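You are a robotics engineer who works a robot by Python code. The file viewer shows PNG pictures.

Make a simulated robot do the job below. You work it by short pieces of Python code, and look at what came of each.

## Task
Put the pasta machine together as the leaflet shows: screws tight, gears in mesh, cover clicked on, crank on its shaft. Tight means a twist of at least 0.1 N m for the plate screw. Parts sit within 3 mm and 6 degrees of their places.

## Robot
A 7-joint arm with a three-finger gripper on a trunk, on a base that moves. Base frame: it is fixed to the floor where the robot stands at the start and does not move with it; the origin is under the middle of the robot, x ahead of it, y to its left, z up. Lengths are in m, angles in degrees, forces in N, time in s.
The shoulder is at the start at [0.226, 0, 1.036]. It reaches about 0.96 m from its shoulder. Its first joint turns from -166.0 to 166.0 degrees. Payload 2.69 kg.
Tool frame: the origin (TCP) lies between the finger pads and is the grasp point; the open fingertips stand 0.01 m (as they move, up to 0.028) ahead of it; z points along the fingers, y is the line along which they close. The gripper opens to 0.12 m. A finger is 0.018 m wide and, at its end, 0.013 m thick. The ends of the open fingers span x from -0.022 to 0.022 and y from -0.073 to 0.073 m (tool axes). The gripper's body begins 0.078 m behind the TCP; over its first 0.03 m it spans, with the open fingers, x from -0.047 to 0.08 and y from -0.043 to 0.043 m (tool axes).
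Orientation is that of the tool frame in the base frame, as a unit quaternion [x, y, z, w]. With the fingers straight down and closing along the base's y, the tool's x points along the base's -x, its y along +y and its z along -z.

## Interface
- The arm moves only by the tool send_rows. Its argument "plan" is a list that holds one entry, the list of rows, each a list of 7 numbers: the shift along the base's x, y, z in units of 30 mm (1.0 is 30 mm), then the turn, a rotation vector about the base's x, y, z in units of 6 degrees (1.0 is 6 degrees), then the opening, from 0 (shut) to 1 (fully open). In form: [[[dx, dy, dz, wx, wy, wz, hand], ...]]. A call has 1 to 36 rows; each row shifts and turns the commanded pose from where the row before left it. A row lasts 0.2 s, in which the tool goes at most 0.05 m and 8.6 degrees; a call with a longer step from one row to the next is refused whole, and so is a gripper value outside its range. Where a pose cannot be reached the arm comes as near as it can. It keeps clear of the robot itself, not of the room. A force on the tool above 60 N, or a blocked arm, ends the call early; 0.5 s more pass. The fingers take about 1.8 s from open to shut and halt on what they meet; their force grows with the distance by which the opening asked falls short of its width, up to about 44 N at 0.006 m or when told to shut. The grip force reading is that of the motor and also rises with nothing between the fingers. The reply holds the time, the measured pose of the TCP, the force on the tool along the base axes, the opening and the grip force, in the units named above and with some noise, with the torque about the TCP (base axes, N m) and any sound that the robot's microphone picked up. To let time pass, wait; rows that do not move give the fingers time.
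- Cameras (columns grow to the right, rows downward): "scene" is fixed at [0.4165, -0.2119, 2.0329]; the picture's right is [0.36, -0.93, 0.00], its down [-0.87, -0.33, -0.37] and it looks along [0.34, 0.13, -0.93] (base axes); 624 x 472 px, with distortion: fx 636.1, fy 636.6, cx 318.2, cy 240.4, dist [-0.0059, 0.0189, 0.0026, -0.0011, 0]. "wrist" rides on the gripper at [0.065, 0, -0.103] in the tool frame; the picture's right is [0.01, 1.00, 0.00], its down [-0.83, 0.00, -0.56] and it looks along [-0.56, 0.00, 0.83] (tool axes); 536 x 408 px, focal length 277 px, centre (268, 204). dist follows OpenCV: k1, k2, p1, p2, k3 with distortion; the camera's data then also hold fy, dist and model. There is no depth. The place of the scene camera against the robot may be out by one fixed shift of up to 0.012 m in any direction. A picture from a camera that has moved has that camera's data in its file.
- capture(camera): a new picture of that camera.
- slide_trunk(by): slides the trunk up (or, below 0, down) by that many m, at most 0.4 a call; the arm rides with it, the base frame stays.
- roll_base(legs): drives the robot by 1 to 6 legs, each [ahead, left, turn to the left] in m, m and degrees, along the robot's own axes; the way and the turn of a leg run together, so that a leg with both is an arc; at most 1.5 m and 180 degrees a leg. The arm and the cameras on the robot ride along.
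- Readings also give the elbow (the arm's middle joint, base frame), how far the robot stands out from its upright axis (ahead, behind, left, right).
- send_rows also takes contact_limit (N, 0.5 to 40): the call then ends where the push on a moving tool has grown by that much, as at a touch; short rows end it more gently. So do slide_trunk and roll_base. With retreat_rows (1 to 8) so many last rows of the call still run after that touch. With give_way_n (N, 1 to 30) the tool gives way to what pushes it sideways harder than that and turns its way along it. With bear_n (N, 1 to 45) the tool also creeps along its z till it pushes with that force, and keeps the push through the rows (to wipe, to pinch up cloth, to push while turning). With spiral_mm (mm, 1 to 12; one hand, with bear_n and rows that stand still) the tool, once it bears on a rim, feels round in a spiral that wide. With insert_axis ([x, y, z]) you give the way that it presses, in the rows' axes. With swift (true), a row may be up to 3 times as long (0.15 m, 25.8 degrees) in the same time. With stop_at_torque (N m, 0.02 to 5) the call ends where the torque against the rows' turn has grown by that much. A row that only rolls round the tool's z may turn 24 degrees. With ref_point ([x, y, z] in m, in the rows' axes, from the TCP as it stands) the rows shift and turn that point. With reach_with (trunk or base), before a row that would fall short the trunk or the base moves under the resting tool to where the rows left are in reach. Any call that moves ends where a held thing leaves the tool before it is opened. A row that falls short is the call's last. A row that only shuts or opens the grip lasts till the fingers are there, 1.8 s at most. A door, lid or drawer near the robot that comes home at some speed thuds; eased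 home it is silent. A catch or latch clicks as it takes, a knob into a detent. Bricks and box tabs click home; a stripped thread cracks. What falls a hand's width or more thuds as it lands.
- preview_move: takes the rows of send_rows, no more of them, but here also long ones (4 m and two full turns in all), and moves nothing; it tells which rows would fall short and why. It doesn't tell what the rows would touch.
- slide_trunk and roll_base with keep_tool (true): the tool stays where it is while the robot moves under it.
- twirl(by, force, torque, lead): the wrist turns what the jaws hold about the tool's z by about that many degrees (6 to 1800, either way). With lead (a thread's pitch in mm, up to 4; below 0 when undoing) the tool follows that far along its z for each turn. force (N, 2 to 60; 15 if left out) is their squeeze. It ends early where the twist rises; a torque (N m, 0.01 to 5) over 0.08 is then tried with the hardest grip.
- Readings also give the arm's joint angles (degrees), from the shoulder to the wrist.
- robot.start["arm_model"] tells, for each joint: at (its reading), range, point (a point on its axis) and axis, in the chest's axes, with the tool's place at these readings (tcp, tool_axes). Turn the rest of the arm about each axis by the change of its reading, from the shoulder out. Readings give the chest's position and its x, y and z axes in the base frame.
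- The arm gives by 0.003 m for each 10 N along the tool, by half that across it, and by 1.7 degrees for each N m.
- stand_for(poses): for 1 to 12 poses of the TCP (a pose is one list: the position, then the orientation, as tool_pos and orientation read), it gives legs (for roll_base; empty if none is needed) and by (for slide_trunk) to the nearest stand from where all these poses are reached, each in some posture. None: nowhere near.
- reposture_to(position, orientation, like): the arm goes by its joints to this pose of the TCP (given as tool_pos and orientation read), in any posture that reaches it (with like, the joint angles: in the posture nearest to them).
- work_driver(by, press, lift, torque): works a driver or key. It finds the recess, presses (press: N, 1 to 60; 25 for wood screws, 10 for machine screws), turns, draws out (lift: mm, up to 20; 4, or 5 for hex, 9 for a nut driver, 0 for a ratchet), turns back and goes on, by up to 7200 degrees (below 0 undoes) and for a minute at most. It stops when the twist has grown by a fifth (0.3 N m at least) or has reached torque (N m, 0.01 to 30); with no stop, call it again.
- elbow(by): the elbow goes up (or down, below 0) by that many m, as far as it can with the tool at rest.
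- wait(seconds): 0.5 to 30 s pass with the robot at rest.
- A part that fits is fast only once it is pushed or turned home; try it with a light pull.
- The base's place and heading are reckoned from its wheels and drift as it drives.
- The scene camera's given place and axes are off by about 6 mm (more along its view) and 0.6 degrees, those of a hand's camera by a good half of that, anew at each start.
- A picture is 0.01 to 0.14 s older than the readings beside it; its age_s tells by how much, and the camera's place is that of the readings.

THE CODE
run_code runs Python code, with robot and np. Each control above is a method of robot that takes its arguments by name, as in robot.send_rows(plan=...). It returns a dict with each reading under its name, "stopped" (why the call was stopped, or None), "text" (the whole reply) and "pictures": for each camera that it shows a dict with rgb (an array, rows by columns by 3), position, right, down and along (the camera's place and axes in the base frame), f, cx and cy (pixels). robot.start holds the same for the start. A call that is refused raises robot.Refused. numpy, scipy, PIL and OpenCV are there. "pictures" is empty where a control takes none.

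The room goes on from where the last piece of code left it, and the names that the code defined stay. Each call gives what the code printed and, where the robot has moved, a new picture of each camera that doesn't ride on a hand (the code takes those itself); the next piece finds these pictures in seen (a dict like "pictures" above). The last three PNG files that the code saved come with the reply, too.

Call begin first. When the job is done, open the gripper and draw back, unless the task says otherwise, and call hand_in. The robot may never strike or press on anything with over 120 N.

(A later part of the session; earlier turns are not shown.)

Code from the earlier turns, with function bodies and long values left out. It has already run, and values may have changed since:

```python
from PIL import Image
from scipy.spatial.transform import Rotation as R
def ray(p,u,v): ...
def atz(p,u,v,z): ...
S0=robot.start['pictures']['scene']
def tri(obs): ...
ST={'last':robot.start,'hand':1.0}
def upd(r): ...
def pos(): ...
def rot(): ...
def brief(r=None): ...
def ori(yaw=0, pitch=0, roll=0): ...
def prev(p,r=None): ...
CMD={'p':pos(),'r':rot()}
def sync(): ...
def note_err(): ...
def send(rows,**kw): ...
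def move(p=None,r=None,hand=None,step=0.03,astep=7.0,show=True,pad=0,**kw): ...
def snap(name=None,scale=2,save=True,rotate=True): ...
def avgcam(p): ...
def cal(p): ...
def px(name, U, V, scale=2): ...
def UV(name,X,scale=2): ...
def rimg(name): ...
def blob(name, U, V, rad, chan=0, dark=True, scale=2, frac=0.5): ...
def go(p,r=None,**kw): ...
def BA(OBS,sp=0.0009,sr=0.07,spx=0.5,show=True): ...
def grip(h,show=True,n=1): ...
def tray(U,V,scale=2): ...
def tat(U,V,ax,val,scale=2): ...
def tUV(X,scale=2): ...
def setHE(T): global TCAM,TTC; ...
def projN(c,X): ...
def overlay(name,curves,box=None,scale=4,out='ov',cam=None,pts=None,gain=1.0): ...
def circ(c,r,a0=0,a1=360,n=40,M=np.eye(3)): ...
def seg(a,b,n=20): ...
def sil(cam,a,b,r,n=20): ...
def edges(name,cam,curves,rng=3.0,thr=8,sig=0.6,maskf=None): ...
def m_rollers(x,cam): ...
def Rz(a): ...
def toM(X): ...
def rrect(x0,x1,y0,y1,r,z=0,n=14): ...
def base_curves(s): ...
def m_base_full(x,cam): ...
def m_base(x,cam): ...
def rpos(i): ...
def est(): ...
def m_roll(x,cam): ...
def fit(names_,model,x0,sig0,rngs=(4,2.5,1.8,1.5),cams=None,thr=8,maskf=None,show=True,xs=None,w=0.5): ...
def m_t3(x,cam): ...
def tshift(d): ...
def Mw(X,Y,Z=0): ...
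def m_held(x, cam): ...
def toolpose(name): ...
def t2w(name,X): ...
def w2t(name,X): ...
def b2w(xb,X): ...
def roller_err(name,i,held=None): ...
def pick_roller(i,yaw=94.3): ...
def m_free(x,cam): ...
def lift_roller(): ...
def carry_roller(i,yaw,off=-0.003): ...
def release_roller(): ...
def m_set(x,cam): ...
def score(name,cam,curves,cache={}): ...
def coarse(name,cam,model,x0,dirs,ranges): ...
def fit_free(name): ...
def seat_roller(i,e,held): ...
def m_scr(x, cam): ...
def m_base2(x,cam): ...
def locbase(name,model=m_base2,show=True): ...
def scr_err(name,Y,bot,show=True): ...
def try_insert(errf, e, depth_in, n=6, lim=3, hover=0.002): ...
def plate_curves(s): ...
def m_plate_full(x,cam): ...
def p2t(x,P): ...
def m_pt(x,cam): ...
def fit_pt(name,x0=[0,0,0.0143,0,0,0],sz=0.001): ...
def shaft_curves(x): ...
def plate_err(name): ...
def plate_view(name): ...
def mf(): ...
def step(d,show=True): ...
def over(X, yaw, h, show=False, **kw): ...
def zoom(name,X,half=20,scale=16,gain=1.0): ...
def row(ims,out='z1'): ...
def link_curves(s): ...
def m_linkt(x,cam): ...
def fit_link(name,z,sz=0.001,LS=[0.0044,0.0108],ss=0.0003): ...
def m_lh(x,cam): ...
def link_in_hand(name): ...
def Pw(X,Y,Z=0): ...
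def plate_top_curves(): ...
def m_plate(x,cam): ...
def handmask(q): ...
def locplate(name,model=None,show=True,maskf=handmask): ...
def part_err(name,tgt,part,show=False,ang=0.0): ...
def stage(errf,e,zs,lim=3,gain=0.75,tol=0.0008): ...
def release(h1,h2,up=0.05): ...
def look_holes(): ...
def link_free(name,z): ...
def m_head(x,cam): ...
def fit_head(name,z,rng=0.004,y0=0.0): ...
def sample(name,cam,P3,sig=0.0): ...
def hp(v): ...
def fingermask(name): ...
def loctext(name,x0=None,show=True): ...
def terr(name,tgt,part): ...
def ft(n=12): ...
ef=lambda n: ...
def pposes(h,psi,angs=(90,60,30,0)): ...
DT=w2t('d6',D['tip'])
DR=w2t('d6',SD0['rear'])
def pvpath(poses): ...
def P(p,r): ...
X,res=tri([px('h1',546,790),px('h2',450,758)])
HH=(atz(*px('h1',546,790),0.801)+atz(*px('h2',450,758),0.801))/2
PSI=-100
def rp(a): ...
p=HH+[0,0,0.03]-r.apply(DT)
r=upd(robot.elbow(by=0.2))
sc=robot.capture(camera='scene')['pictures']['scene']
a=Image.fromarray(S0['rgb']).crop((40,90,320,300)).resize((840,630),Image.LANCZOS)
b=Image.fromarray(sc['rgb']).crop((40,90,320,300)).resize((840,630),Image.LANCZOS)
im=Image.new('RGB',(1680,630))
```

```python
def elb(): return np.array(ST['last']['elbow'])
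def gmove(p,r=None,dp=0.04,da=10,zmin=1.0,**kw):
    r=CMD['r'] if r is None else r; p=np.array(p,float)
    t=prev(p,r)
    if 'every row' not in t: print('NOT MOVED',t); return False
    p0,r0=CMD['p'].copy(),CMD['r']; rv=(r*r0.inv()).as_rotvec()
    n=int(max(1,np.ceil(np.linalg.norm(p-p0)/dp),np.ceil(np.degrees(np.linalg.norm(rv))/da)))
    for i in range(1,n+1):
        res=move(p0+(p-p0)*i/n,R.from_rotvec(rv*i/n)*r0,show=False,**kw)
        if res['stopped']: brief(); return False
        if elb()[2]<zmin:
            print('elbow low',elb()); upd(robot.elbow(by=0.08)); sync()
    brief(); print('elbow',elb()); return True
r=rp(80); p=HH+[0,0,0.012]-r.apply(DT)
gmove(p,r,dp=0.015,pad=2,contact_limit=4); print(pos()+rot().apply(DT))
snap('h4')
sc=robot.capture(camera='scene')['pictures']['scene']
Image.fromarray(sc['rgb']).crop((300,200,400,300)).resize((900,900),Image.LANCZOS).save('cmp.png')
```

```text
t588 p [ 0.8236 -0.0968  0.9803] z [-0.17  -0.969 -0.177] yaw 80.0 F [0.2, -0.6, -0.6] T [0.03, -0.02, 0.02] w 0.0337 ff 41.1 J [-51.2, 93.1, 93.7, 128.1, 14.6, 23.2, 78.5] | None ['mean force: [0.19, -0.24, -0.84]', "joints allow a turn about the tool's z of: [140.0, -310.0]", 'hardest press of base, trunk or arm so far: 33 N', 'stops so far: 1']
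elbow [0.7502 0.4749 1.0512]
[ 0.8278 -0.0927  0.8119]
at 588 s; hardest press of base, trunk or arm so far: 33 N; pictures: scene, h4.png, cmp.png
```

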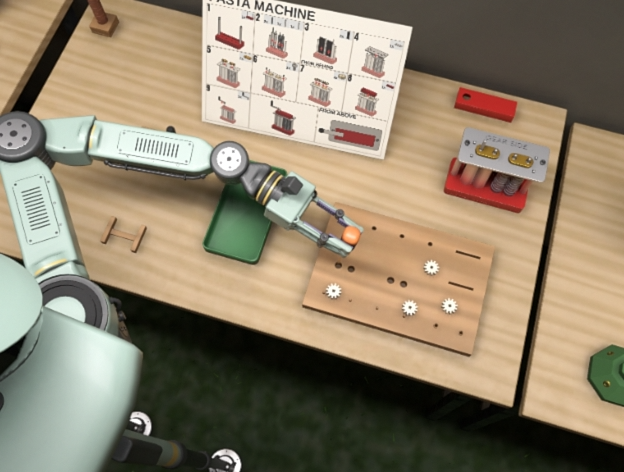

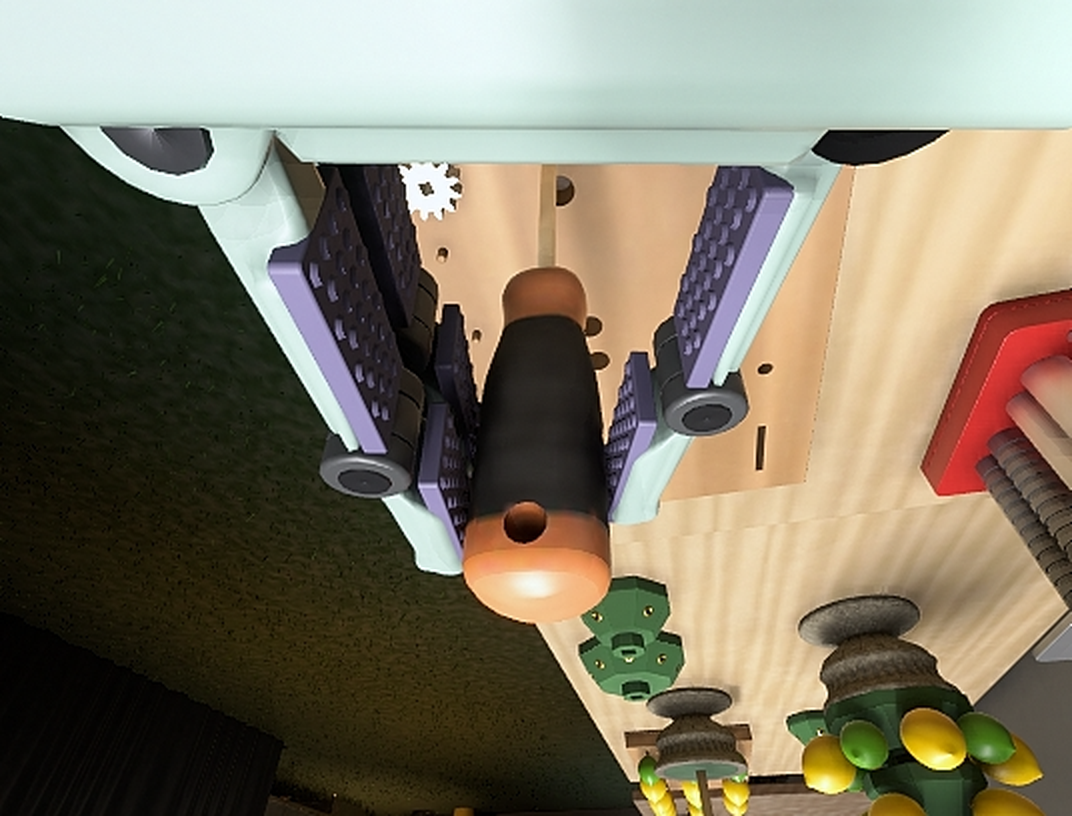

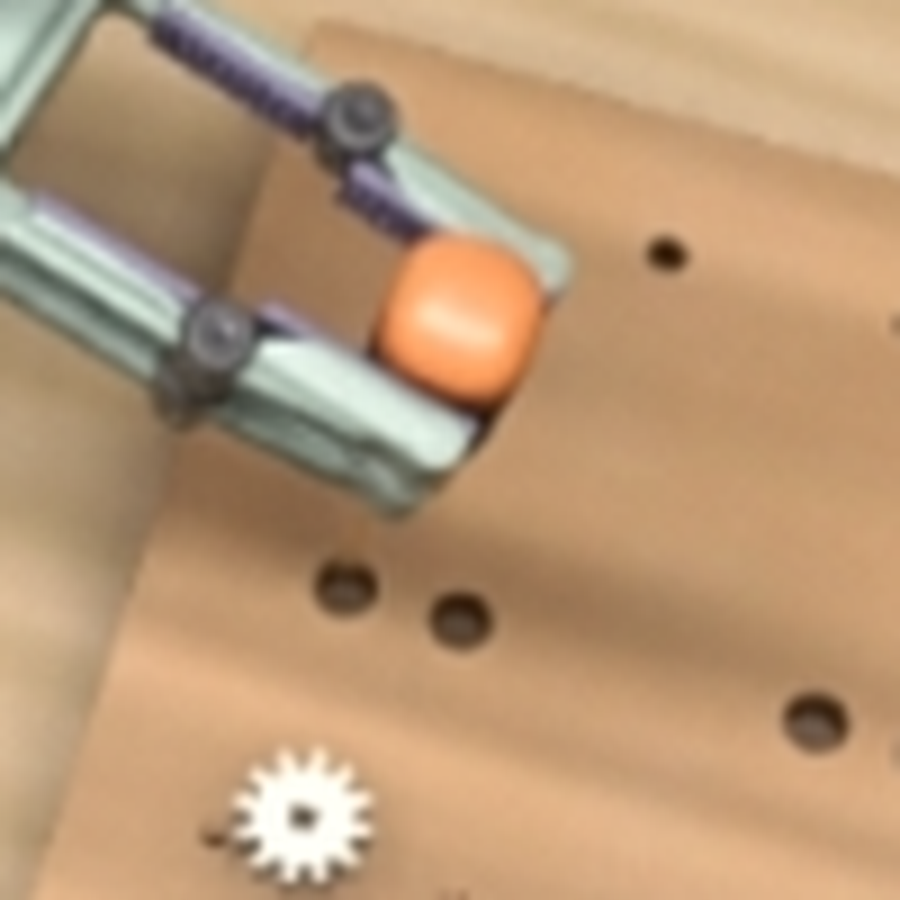

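```python
r=move(CMD['p']+[-0.001,0,-0.026],step=0.002,contact_limit=3,pad=2); print(pos()+rot().apply(DT), elb())
sc=robot.capture(camera='scene')['pictures']['scene']
Image.fromarray(sc['rgb']).crop((300,200,400,300)).resize((900,900),Image.LANCZOS).save('cmp.png')
```

```text
t591 p [ 0.8229 -0.0954  0.9574] z [-0.171 -0.97  -0.173] yaw 80.0 F [0.1, 0.2, 0.6] T [0.02, -0.03, -0.01] w 0.0337 ff 42.6 J [-51.3, 90.6, 96.4, 128.0, 16.3, 23.0, 80.1] | stopped in row 14: the force on the tool changed by as much as was asked; the commanded pose now lies on the row's line, as far along as the tool got ["joints allow a turn about the tool's z of: [140.0, -310.0]", 'hardest press of base, trunk or arm so far: 33 N', 'stops so far: 1', "stopped in row 14: the force on the tool changed by as much as was asked; the commanded pose now lies on the row's line, as far along as the tool got"]
[ 0.8257 -0.0918  0.7889] [0.747  0.4761 1.0348]
at 591 s; hardest press of base, trunk or arm so far: 33 N; pictures: scene, cmp.png
```

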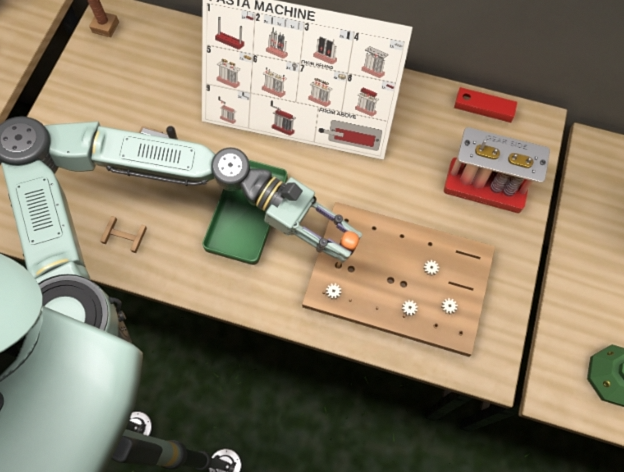

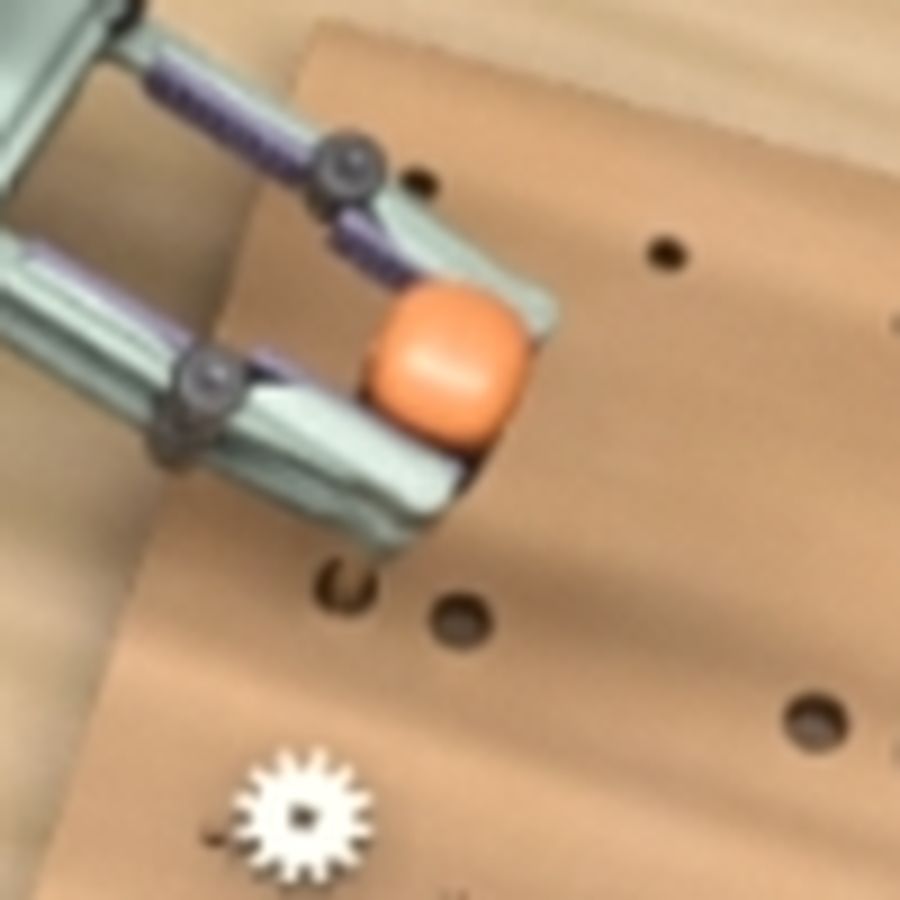

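```python
move(CMD['p']+[0,0,0.003],step=0.002,pad=1,show=False)
grip(0.268,n=4)
CT=np.array([0,-0.0016,0.0168]); LD=np.linalg.norm(DT-CT); print(LD)
u=np.array([np.cos(np.radians(80)),np.sin(np.radians(80)),0])
TW=np.r_[HH[:2]+0.004*u[:2],0.792]
def pivot_pose(a,lean):
    c=TW+LD*(np.cos(np.radians(lean))*np.array([0,0,1])-np.sin(np.radians(lean))*u)
    r=rp(a); return c-r.apply(CT),r
print(pivot_pose(80,7.8)[0],CMD['p'])
for a,lean in [(76,7),(71,6),(65,5)]:
    p,r=pivot_pose(a,lean); res=move(p,r,step=0.003,astep=1.5,pad=2,contact_limit=6); print('  elbow',elb())
    if res['stopped'] or elb()[2]<0.99: break
snap('h5')
```

```text
t594 p [ 0.8214 -0.0951  0.9621] z [-0.168 -0.97  -0.174] yaw 80.2 F [0.3, -0.6, 0.2] T [0.0, 0.0, -0.03] w 0.0322 ff 0.2 J [-51.4, 91.0, 95.8, 128.3, 16.1, 23.0, 79.6] | None ['mean force: [-0.12, 0.15, -0.25]', "joints allow a turn about the tool's z of: [140.0, -310.0]", 'hardest press of base, trunk or arm so far: 33 N', 'stops so far: 1']
0.16684156009060006
[ 0.8245 -0.0952  0.9602] [ 0.8229 -0.0954  0.9604]
t595 p [ 0.8241 -0.0947  0.9634] z [-0.173 -0.954 -0.246] yaw 79.8 F [0.2, 0.0, -0.6] T [-0.01, 0.02, 0.03] w 0.0315 ff 0.0 J [-50.6, 96.2, 95.2, 127.8, 15.8, 23.6, 76.9] | None ['mean force: [-0.08, -0.1, -0.07]', "joints allow a turn about the tool's z of: [140.0, -310.0]", 'hardest press of base, trunk or arm so far: 33 N', 'stops so far: 1']
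  elbow [0.7482 0.4695 1.0695]
t596 p [ 0.8254 -0.0911  0.9667] z [-0.17  -0.928 -0.33 ] yaw 79.6 F [-0.9, -1.2, 0.1] T [0.04, -0.01, 0.0] w 0.0315 ff 0.1 J [-50.2, 102.2, 94.6, 127.8, 15.6, 24.1, 73.9] | None ['mean force: [-0.34, 0.03, -0.36]', "joints allow a turn about the tool's z of: [140.0, -290.0]", 'hardest press of base, trunk or arm so far: 33 N', 'stops so far: 1']
  elbow [0.7473 0.4633 1.1113]
t598 p [ 0.8238 -0.0885  0.967 ] z [-0.163 -0.89  -0.425] yaw 79.7 F [0.3, 0.0, -0.1] T [0.03, 0.02, -0.03] w 0.0315 ff 0.0 J [-49.6, 109.1, 94.1, 127.6, 15.1, 25.2, 70.2] | None ['mean force: [0.15, -0.47, 0.21]', "joints allow a turn about the tool's z of: [150.0, -270.0]", 'hardest press of base, trunk or arm so far: 33 N', 'stops so far: 1']
  elbow [0.7451 0.4548 1.1518]
at 598 s; hardest press of base, trunk or arm so far: 33 N; pictures: scene, h5.png
```

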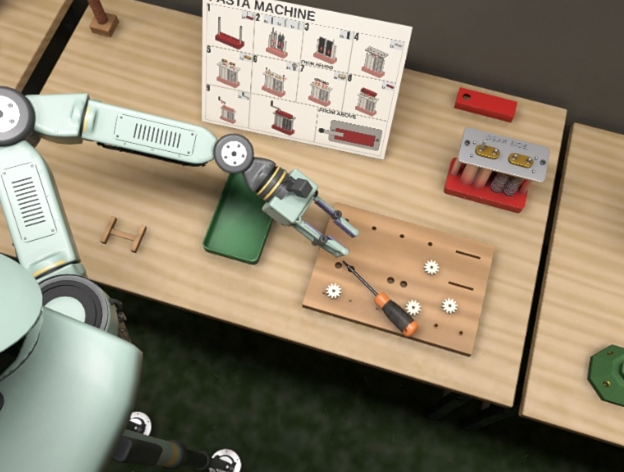

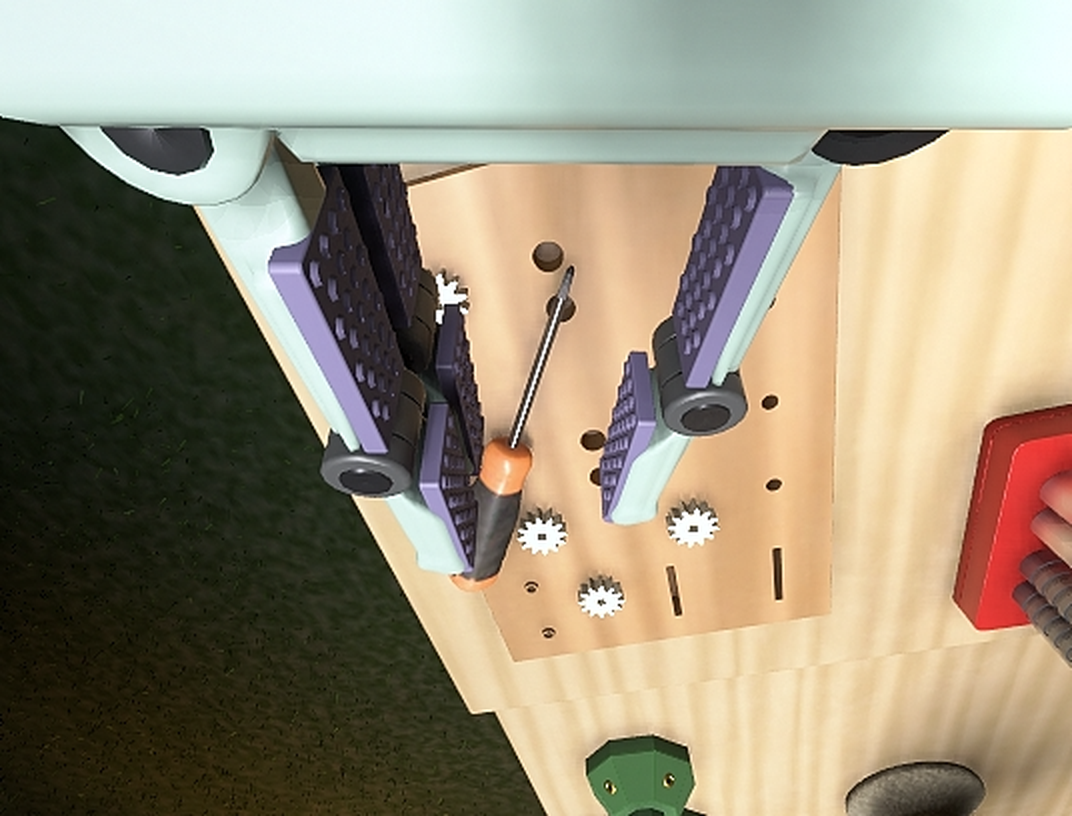

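```python
gmove(CMD['p']+[0,0,0.02],rp(40),dp=0.05,da=12)
gmove([0.81,-0.17,0.96],ori(63,0),dp=0.05,da=12,hand=0.9,pad=1)
snap('k1')
gmove([0.775,-0.23,0.92],ori(63,0),pad=2); snap('k2')
```

```text
t600 p [ 0.8244 -0.0883  0.9859] z [-0.12  -0.631 -0.766] yaw 79.6 F [0.0, -0.1, -0.3] T [0.0, 0.01, -0.02] w 0.0315 ff 0.0 J [-43.6, 124.1, 86.1, 121.7, 34.1, 41.1, 38.1] | None ["joints allow a turn about the tool's z of: [160.0, -210.0]", 'hardest press of base, trunk or arm so far: 33 N', 'stops so far: 1']
elbow [0.7358 0.3919 1.2367]
t604 p [ 0.8095 -0.1711  0.96  ] z [-0.004  0.002 -1.   ] yaw 63.1 F [0.3, -0.2, -0.6] T [-0.01, 0.01, -0.01] w 0.1077 ff 0.0 J [-2.0, 117.3, 89.4, 98.2, 62.7, 86.8, 21.1] | None ["joints allow a turn about the tool's z of: [150.0, -190.0]", 'hardest press of base, trunk or arm so far: 33 N', 'stops so far: 1']
elbow [0.8134 0.192  1.2004]
t606 p [ 0.7734 -0.2316  0.9191] z [-0.     0.004 -1.   ] yaw 62.9 F [-0.2, 0.6, 0.0] T [0.02, 0.0, -0.01] w 0.1077 ff 0.0 J [9.2, 106.8, 88.0, 94.2, 72.9, 90.9, 12.9] | None ['mean force: [0.18, -0.46, -0.2]', "joints allow a turn about the tool's z of: [160.0, -190.0]", 'hardest press of base, trunk or arm so far: 33 N', 'stops so far: 1']
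elbow [0.8272 0.1245 1.1412]
at 606 s; hardest press of base, trunk or arm so far: 33 N; pictures: scene, k1.png, k2.png
```

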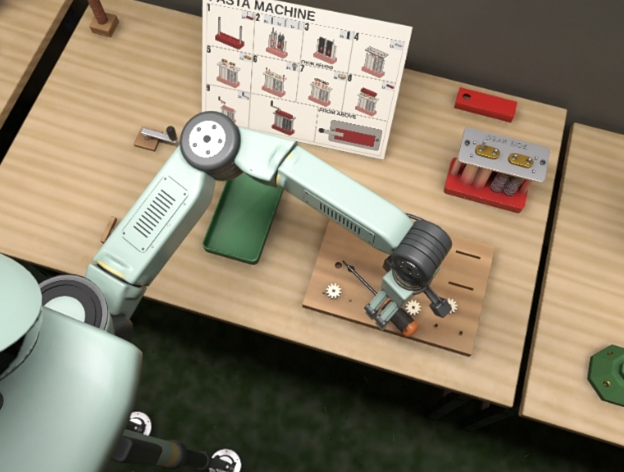

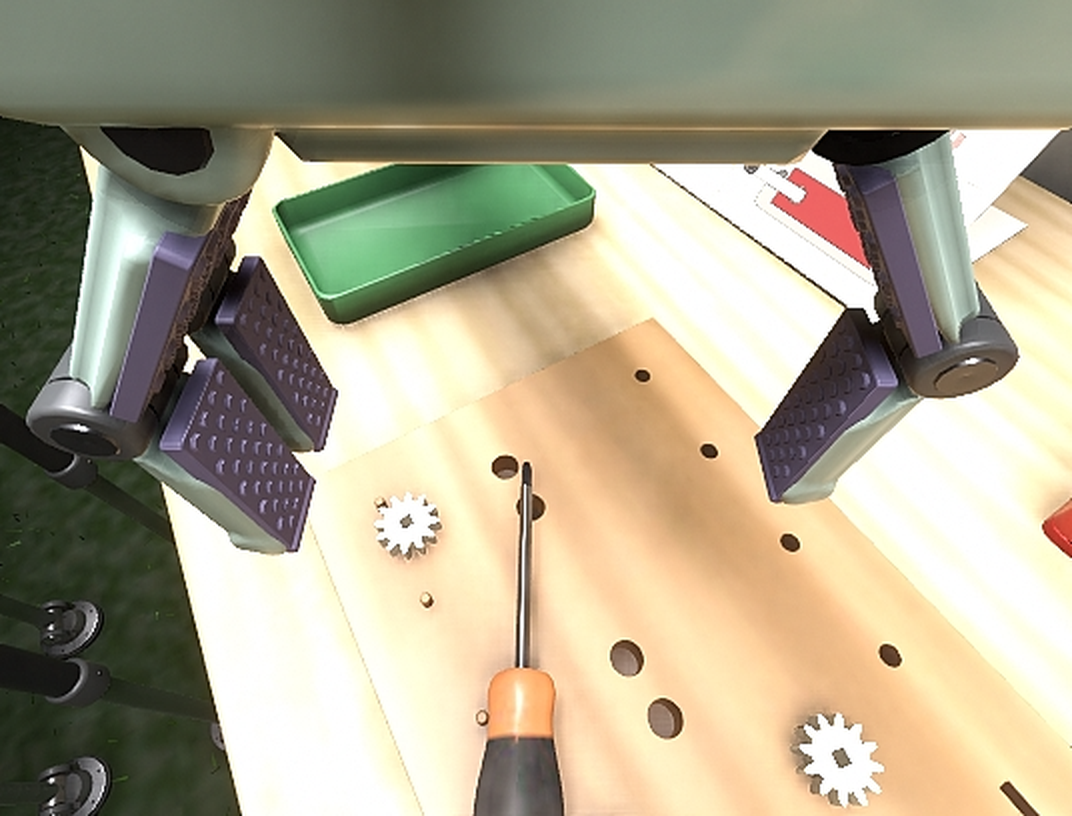

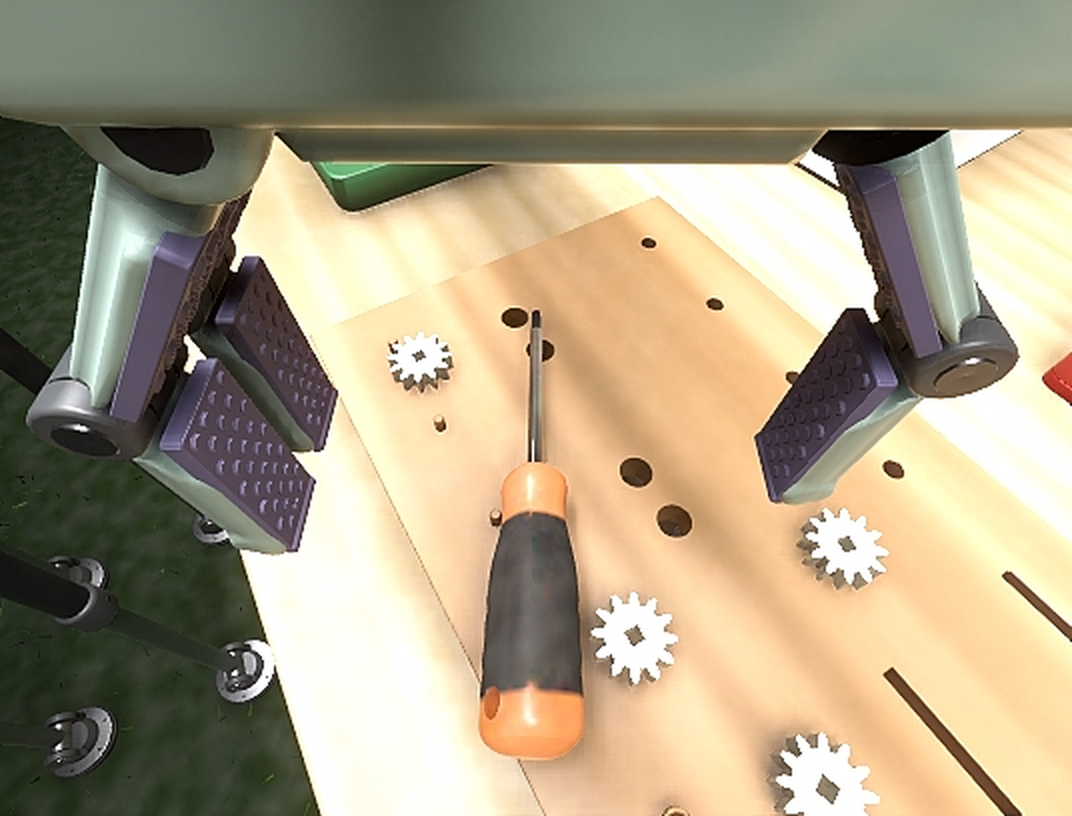

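```python
gmove([0.80,-0.25,0.90],ori(100,0),pad=2); snap('k3')
gmove([0.765,-0.27,0.90],ori(63,0),pad=2); snap('k4')
```

```text
t610 p [ 0.7994 -0.2506  0.9013] z [-0.007  0.004 -1.   ] yaw 99.8 F [0.7, 0.7, -0.2] T [0.01, -0.01, 0.01] w 0.1077 ff 0.1 J [12.1, 107.3, 93.3, 87.5, 72.1, 87.7, -18.7] | None ['mean force: [0.17, 0.01, 0.03]', "joints allow a turn about the tool's z of: [190.0, -160.0]", 'hardest press of base, trunk or arm so far: 33 N', 'stops so far: 1']
elbow [0.8252 0.1073 1.142 ]
t614 p [ 0.7636 -0.2715  0.9018] z [-0.003  0.001 -1.   ] yaw 62.9 F [-0.9, 0.4, -0.4] T [0.03, 0.01, -0.03] w 0.1077 ff 0.1 J [15.9, 105.2, 90.9, 88.1, 74.6, 89.8, 13.1] | None ['mean force: [-0.12, -0.08, -0.36]', "joints allow a turn about the tool's z of: [160.0, -190.0]", 'hardest press of base, trunk or arm so far: 33 N', 'stops so far: 1']
elbow [0.8208 0.0851 1.128 ]
at 614 s; hardest press of base, trunk or arm so far: 33 N; pictures: scene, k3.png, k4.png
```

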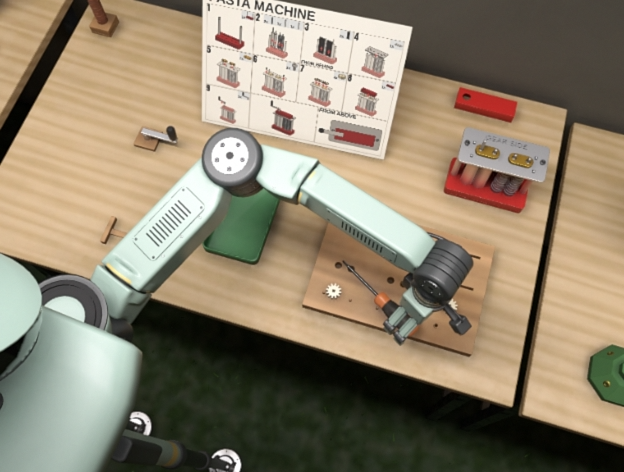

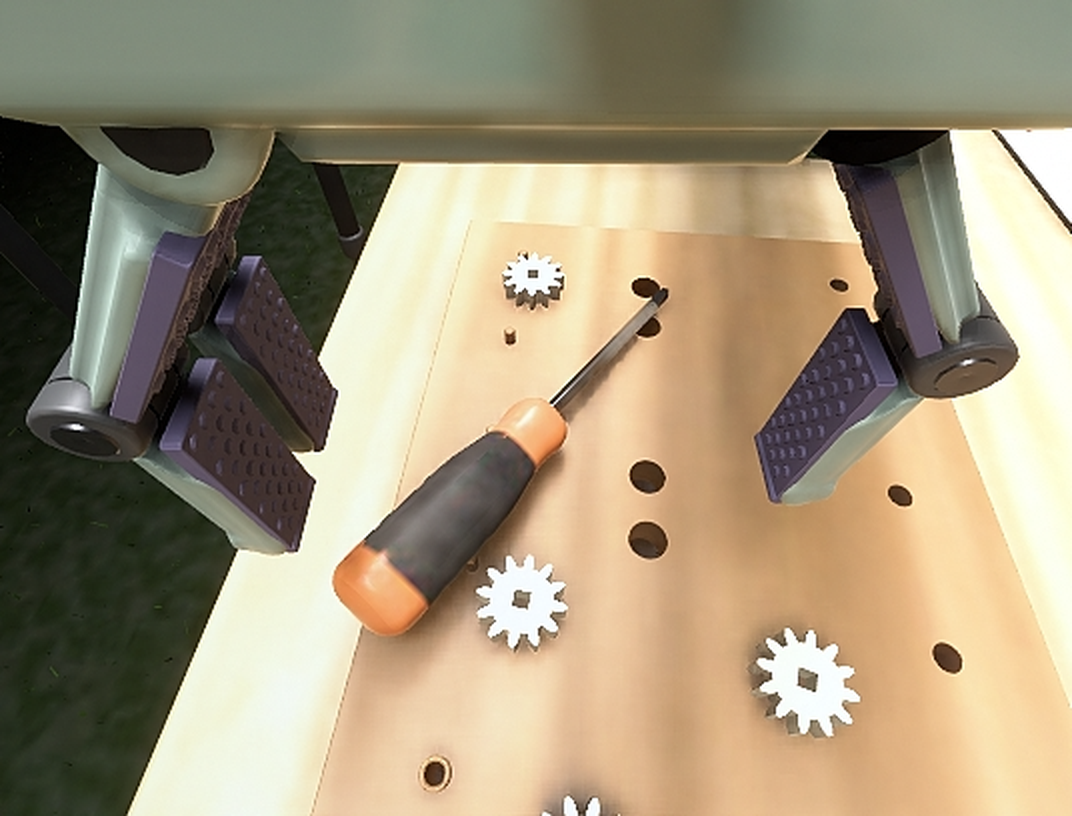

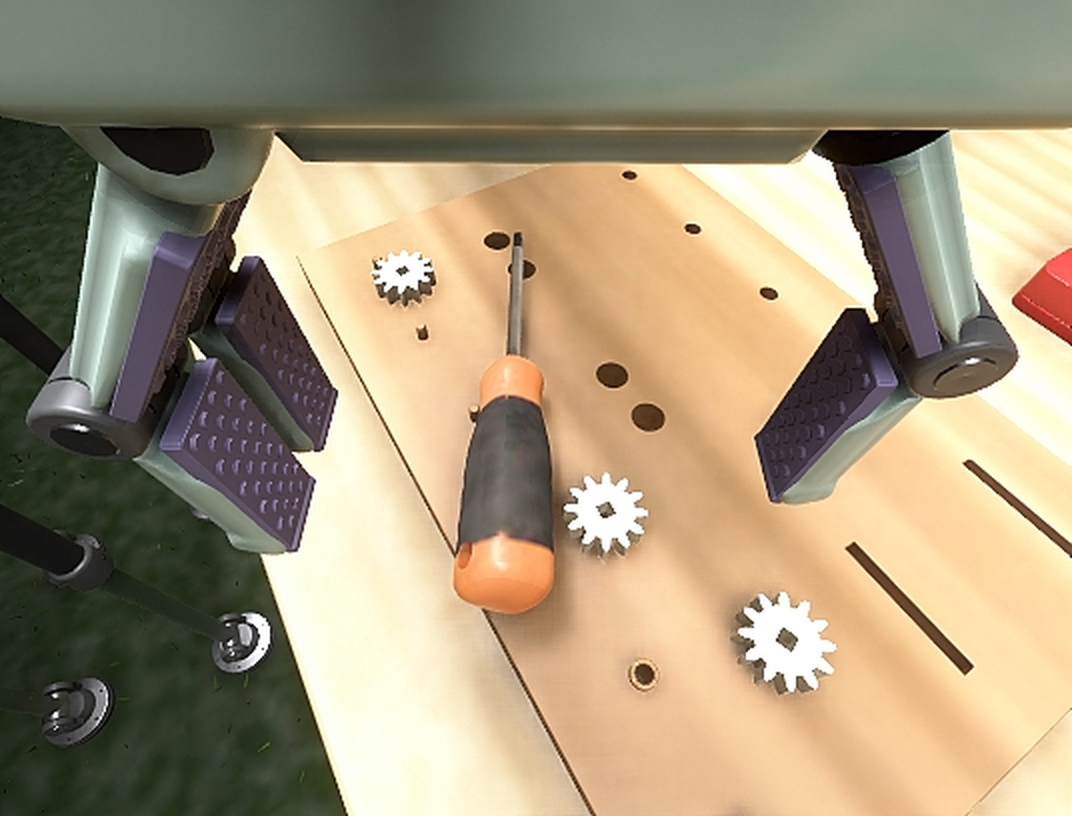

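```python
K={}
for n,obs in dict(tip=[('k1',527,462),('k2',536,310),('k3',665,289),('k4',518,233)],
   hole=[('k2',490,704),('k4',463,556)],
   gC=[('k2',634,637),('k3',521,599),('k4',606,510)],
   gA=[('k2',846,545),('k3',807,679)],gB=[('k2',827,790),('k4',786,639)],gD=[('k1',406,521),('k2',419,356),('k3',533,274),('k4',402,270)],
   peg=[('k3',471,566)]*2,h0=[('k1',505,466),('k2',514,317),('k4',496,240)],h2=[('k1',626,657),('k2',636,471),('k3',647,476),('k4',612,375)],h3=[('k1',665,718),('k2',674,521),('k3',648,540),('k4',648,416)]).items():
    if n=='peg': K[n]=atz(*px(*obs[0]),0.805); print(n,K[n]); continue
    X,res=tri([px(*o) for o in obs]); K[n]=X; print(n,X.round(4),(res*1000).round(1))
# axis from planes
def plane(n,a,b):
    o,r1=ray(*px(n,*a)); _,r2=ray(*px(n,*b)); nn=np.cross(r1,r2); return o,nn/np.linalg.norm(nn)
pl=[plane('k4',(518,233),(504,580)),plane('k3',(665,289),(380,590)),plane('k2',(536,310),(531,720))]
d=np.cross(pl[0][1],pl[1][1]); d/=np.linalg.norm(d); d*=np.sign(d[1]); print(d,np.degrees(np.arctan2(d[1],d[0])),np.degrees(np.arcsin(d[2])))
K['rear']=K['tip']-0.2028*d; print(K['rear'])
ims=[overlay(n,[seg(K['rear'],K['tip']),np.array([K['rear']]),np.array([K['rear']+0.036*d])],box=(130,100,400,400),scale=2,out=None) for n in ('k2','k3','k4')]
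Image.fromarray(np.hstack(ims)).save('ov.png')
```

```text
tip [ 0.8361 -0.1014  0.8087] [1.  0.2 1.2 0.6]
hole [ 0.7397 -0.2626  0.8303] [0.1 0.1]
gC [ 0.7939 -0.2642  0.814 ] [0.3 0.2 0.4]
gA [ 0.8865 -0.2721  0.8125] [0.2 0.2]
gB [ 0.8235 -0.3292  0.813 ] [0.2 0.2]
gD [ 0.7696 -0.1061  0.8124] [0.7 0.3 0.6 0. ]
peg [ 0.773  -0.2533  0.805 ]
h0 [ 0.8266 -0.0942  0.8014] [0.6 0.2 0.5]
h2 [ 0.8345 -0.2039  0.8022] [0.5 0.2 0.7 0.4]
h3 [ 0.8365 -0.231   0.8025] [0.6 0.4 0.4 0.2]
[ 0.4529  0.8892 -0.0643] 63.00779546111493 -3.6872270831130614
[ 0.7443 -0.2818  0.8217]
at 614 s; hardest press of base, trunk or arm so far: 33 N; pictures: ov.png
```

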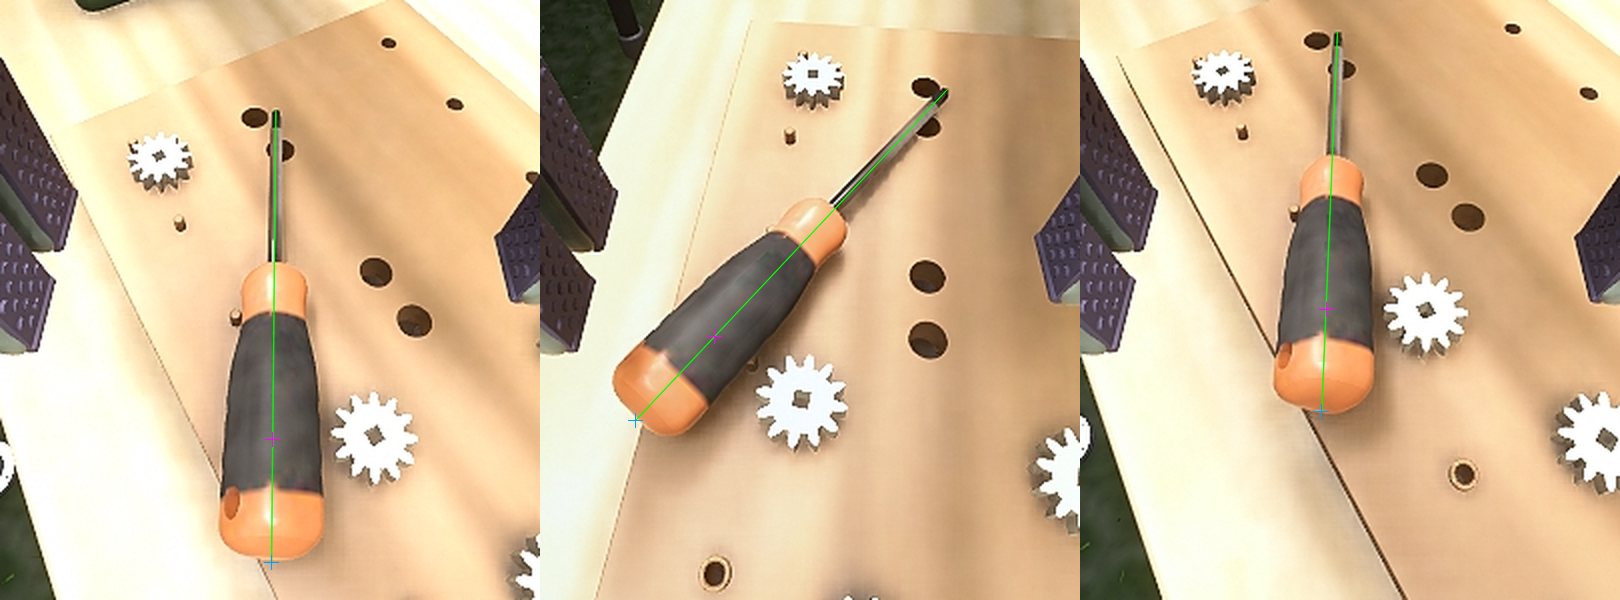

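```python
g=K['rear']+0.072*d; print(g)
gmove([g[0],g[1],0.875],ori(63,0),hand=0.40,pad=2); snap('k5',save=False)
overlay('k5',[seg(K['rear'],K['tip']),np.array([g]),np.array([t2w('k5',[0,0,0.875-g[2]])])],scale=2)
```

```text
[ 0.7769 -0.2177  0.8171]
t616 p [ 0.7743 -0.218   0.8774] z [ 0.001 -0.002 -1.   ] yaw 62.8 F [-0.2, -1.2, 0.1] T [0.0, -0.03, 0.01] w 0.0484 ff 0.1 J [6.9, 104.2, 91.1, 98.8, 76.2, 86.7, 11.7] | None ['mean force: [0.14, 0.68, -0.48]', "joints allow a turn about the tool's z of: [160.0, -190.0]", 'hardest press of base, trunk or arm so far: 33 N', 'stops so far: 1']
elbow [0.8364 0.1388 1.1222]
at 616 s; hardest press of base, trunk or arm so far: 33 N; pictures: scene, ov.png
```

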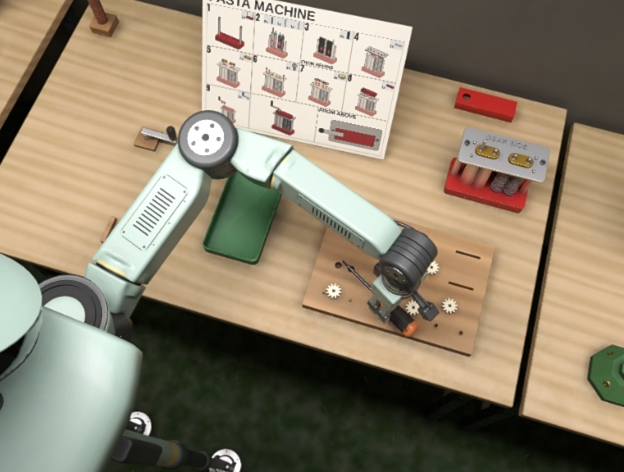

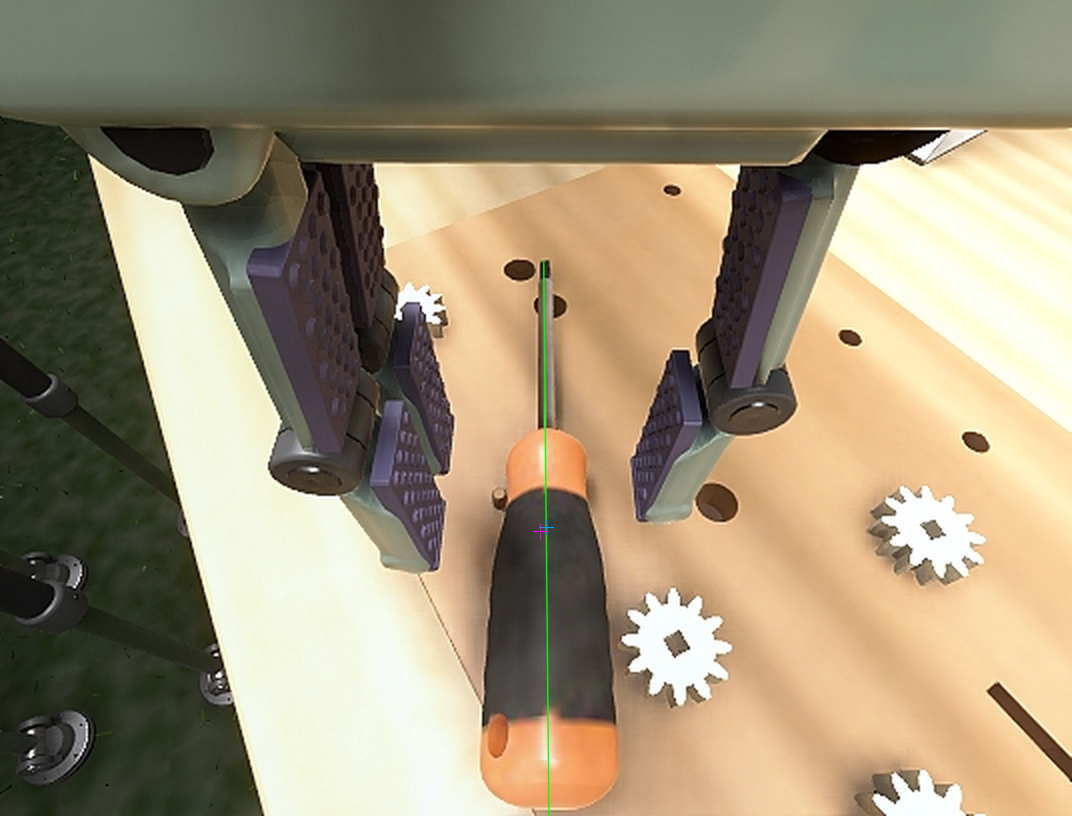

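```python
p=CMD['p']+[0.0013,-0.0007,0]
r=move([p[0],p[1],0.850],step=0.006,contact_limit=3)
if not r['stopped']: r=move([p[0],p[1],0.8385],step=0.002,contact_limit=3,pad=2)
snap('k6')
```

```text
t617 p [ 0.777  -0.2181  0.8519] z [ 0.  0. -1.] yaw 62.8 F [-0.1, -0.9, -0.4] T [0.03, 0.03, -0.03] w 0.0484 ff 0.0 J [7.1, 102.5, 93.1, 99.0, 78.1, 85.1, 11.7] | None ["joints allow a turn about the tool's z of: [160.0, -190.0]", 'hardest press of base, trunk or arm so far: 33 N', 'stops so far: 1']
t619 p [ 0.7769 -0.2183  0.8404] z [ 0.  0. -1.] yaw 62.8 F [-0.6, 0.1, -0.1] T [0.04, 0.0, 0.0] w 0.0484 ff 0.1 J [7.2, 101.6, 94.1, 99.2, 79.1, 84.1, 11.5] | None ['mean force: [-0.48, -0.27, -0.14]', "joints allow a turn about the tool's z of: [160.0, -190.0]", 'hardest press of base, trunk or arm so far: 33 N', 'stops so far: 1']
at 619 s; hardest press of base, trunk or arm so far: 33 N; pictures: scene, k6.png
```

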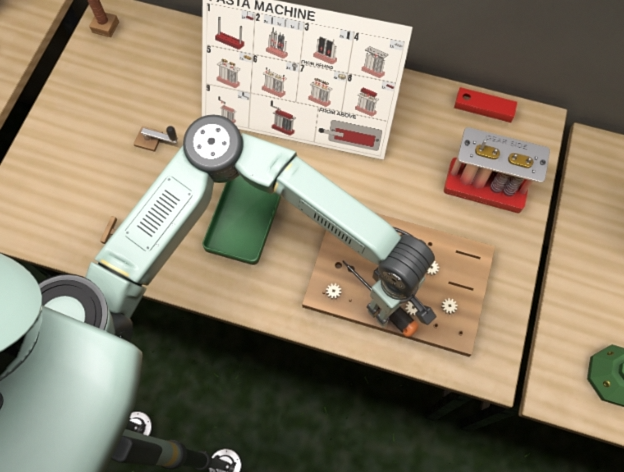

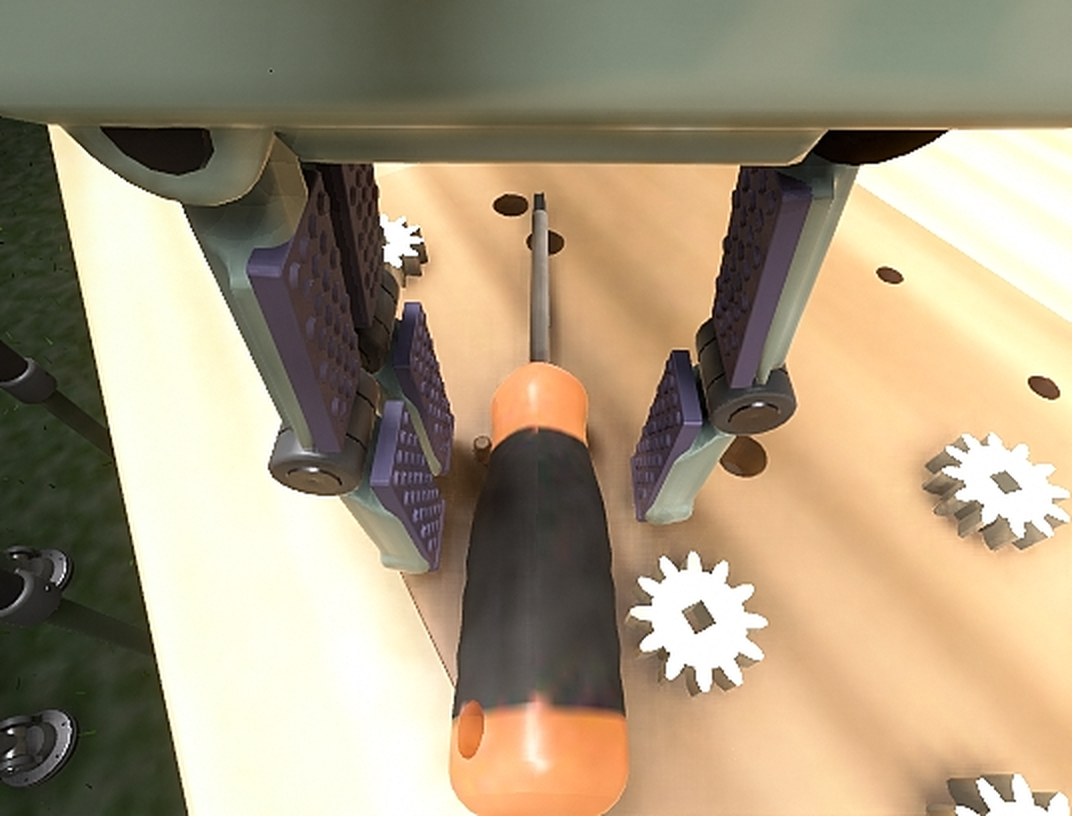

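```python
X,res=tri([px('k5',499,494),px('k6',481,443),px('k2',495,515),px('k4',473,411),px('k1',482,717)]); print(X,res, w2t('k6',X))
if X[2]<0.8095: step([0,0,-0.0015])
grip(0.30,n=2); grip(0.2,n=3); snap('k7')
```

```text
[ 0.7692 -0.197   0.8078] [0.0009 0.0013 0.0001 0.0007 0.0008] [-0.0158  0.0156  0.0321]
p [ 0.7767 -0.2193  0.8392] F [ 0.03  0.14 -0.04] T [0.0, -0.02, 0.03] 
t621 p [ 0.7764 -0.2191  0.8392] z [-0.001  0.002 -1.   ] yaw 62.9 F [-0.5, 1.2, 0.4] T [0.03, 0.02, 0.02] w 0.0358 ff 0.3 J [7.2, 101.5, 94.3, 99.2, 79.2, 84.0, 11.5] | None ['mean force: [-0.22, 0.17, -0.08]', "joints allow a turn about the tool's z of: [160.0, -190.0]", 'hardest press of base, trunk or arm so far: 33 N', 'stops so far: 1']
t622 p [ 0.7768 -0.2175  0.8401] z [-0.009  0.004 -1.   ] yaw 62.9 F [-1.8, 0.8, 3.0] T [0.04, 0.11, 0.0] w 0.0323 ff 41.8 J [7.4, 101.5, 94.2, 98.7, 78.7, 84.4, 11.9] | None ['mean force: [-3.21, 2.3, 0.88]', "joints allow a turn about the tool's z of: [160.0, -190.0]", 'hardest press of base, trunk or arm so far: 33 N', 'stops so far: 1']
at 622 s; hardest press of base, trunk or arm so far: 33 N; pictures: scene, k7.png
```

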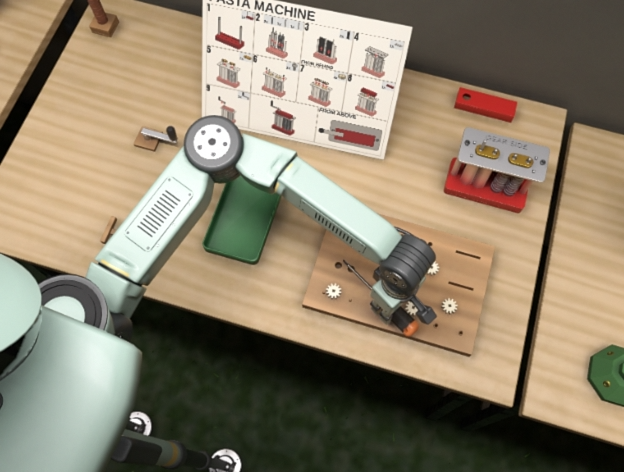

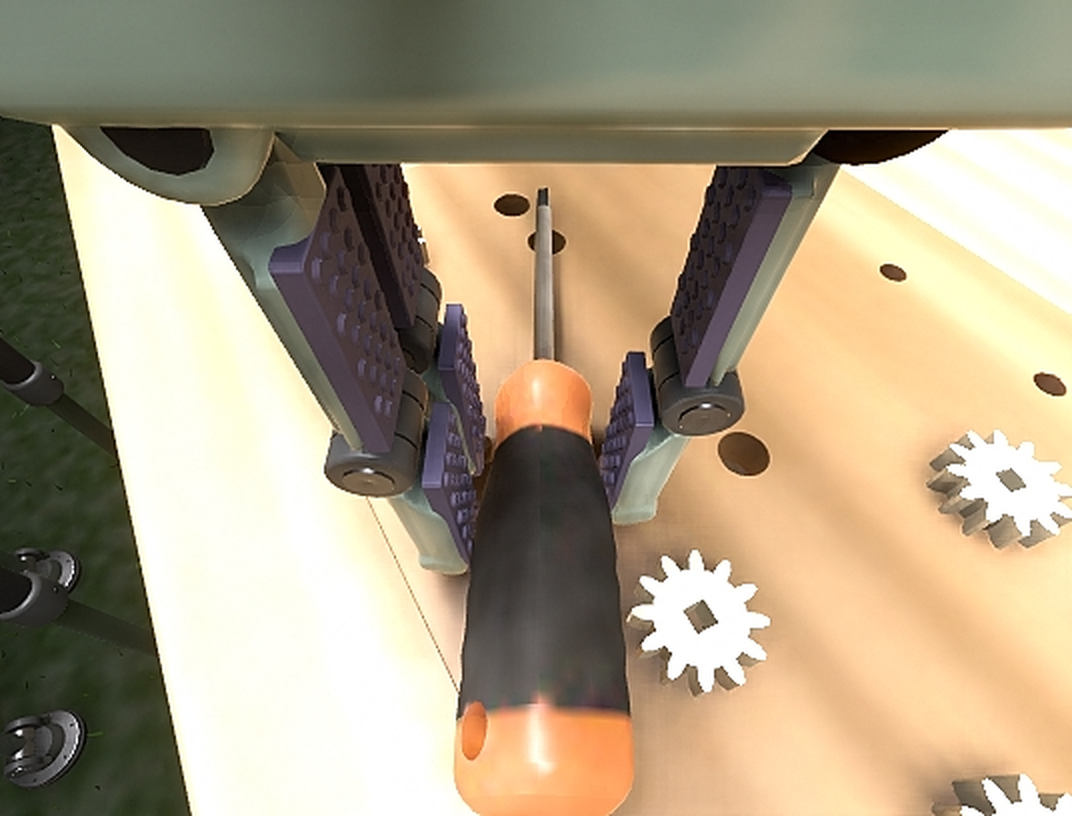

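```python
step([-0.0008,0.0005,0.002]); step([0,0,0.003]); step([0,0,0.005]); move(CMD['p']+[0,0,0.012],step=0.004,pad=2); snap('k8')
```

```text
p [ 0.7767 -0.2173  0.8411] F [ 0.03 -0.87  0.18] T [0.01, 0.0, 0.02] 
p [ 0.7759 -0.2177  0.8447] F [-0.04  0.23 -0.39] T [-0.03, 0.0, 0.03] 
p [ 0.7761 -0.2186  0.8495] F [-0.08  0.06 -0.46] T [0.04, 0.02, 0.0] 
t626 p [ 0.7755 -0.2184  0.8597] z [-0.005  0.004 -1.   ] yaw 62.8 F [0.9, -0.2, -1.5] T [-0.01, 0.01, 0.0] w 0.0323 ff 41.8 J [7.1, 103.0, 92.4, 98.6, 77.2, 85.8, 12.0] | None ['mean force: [0.01, -0.07, -0.45]', "joints allow a turn about the tool's z of: [160.0, -190.0]", 'hardest press of base, trunk or arm so far: 33 N', 'stops so far: 1']
at 626 s; hardest press of base, trunk or arm so far: 33 N; pictures: scene, k8.png
```

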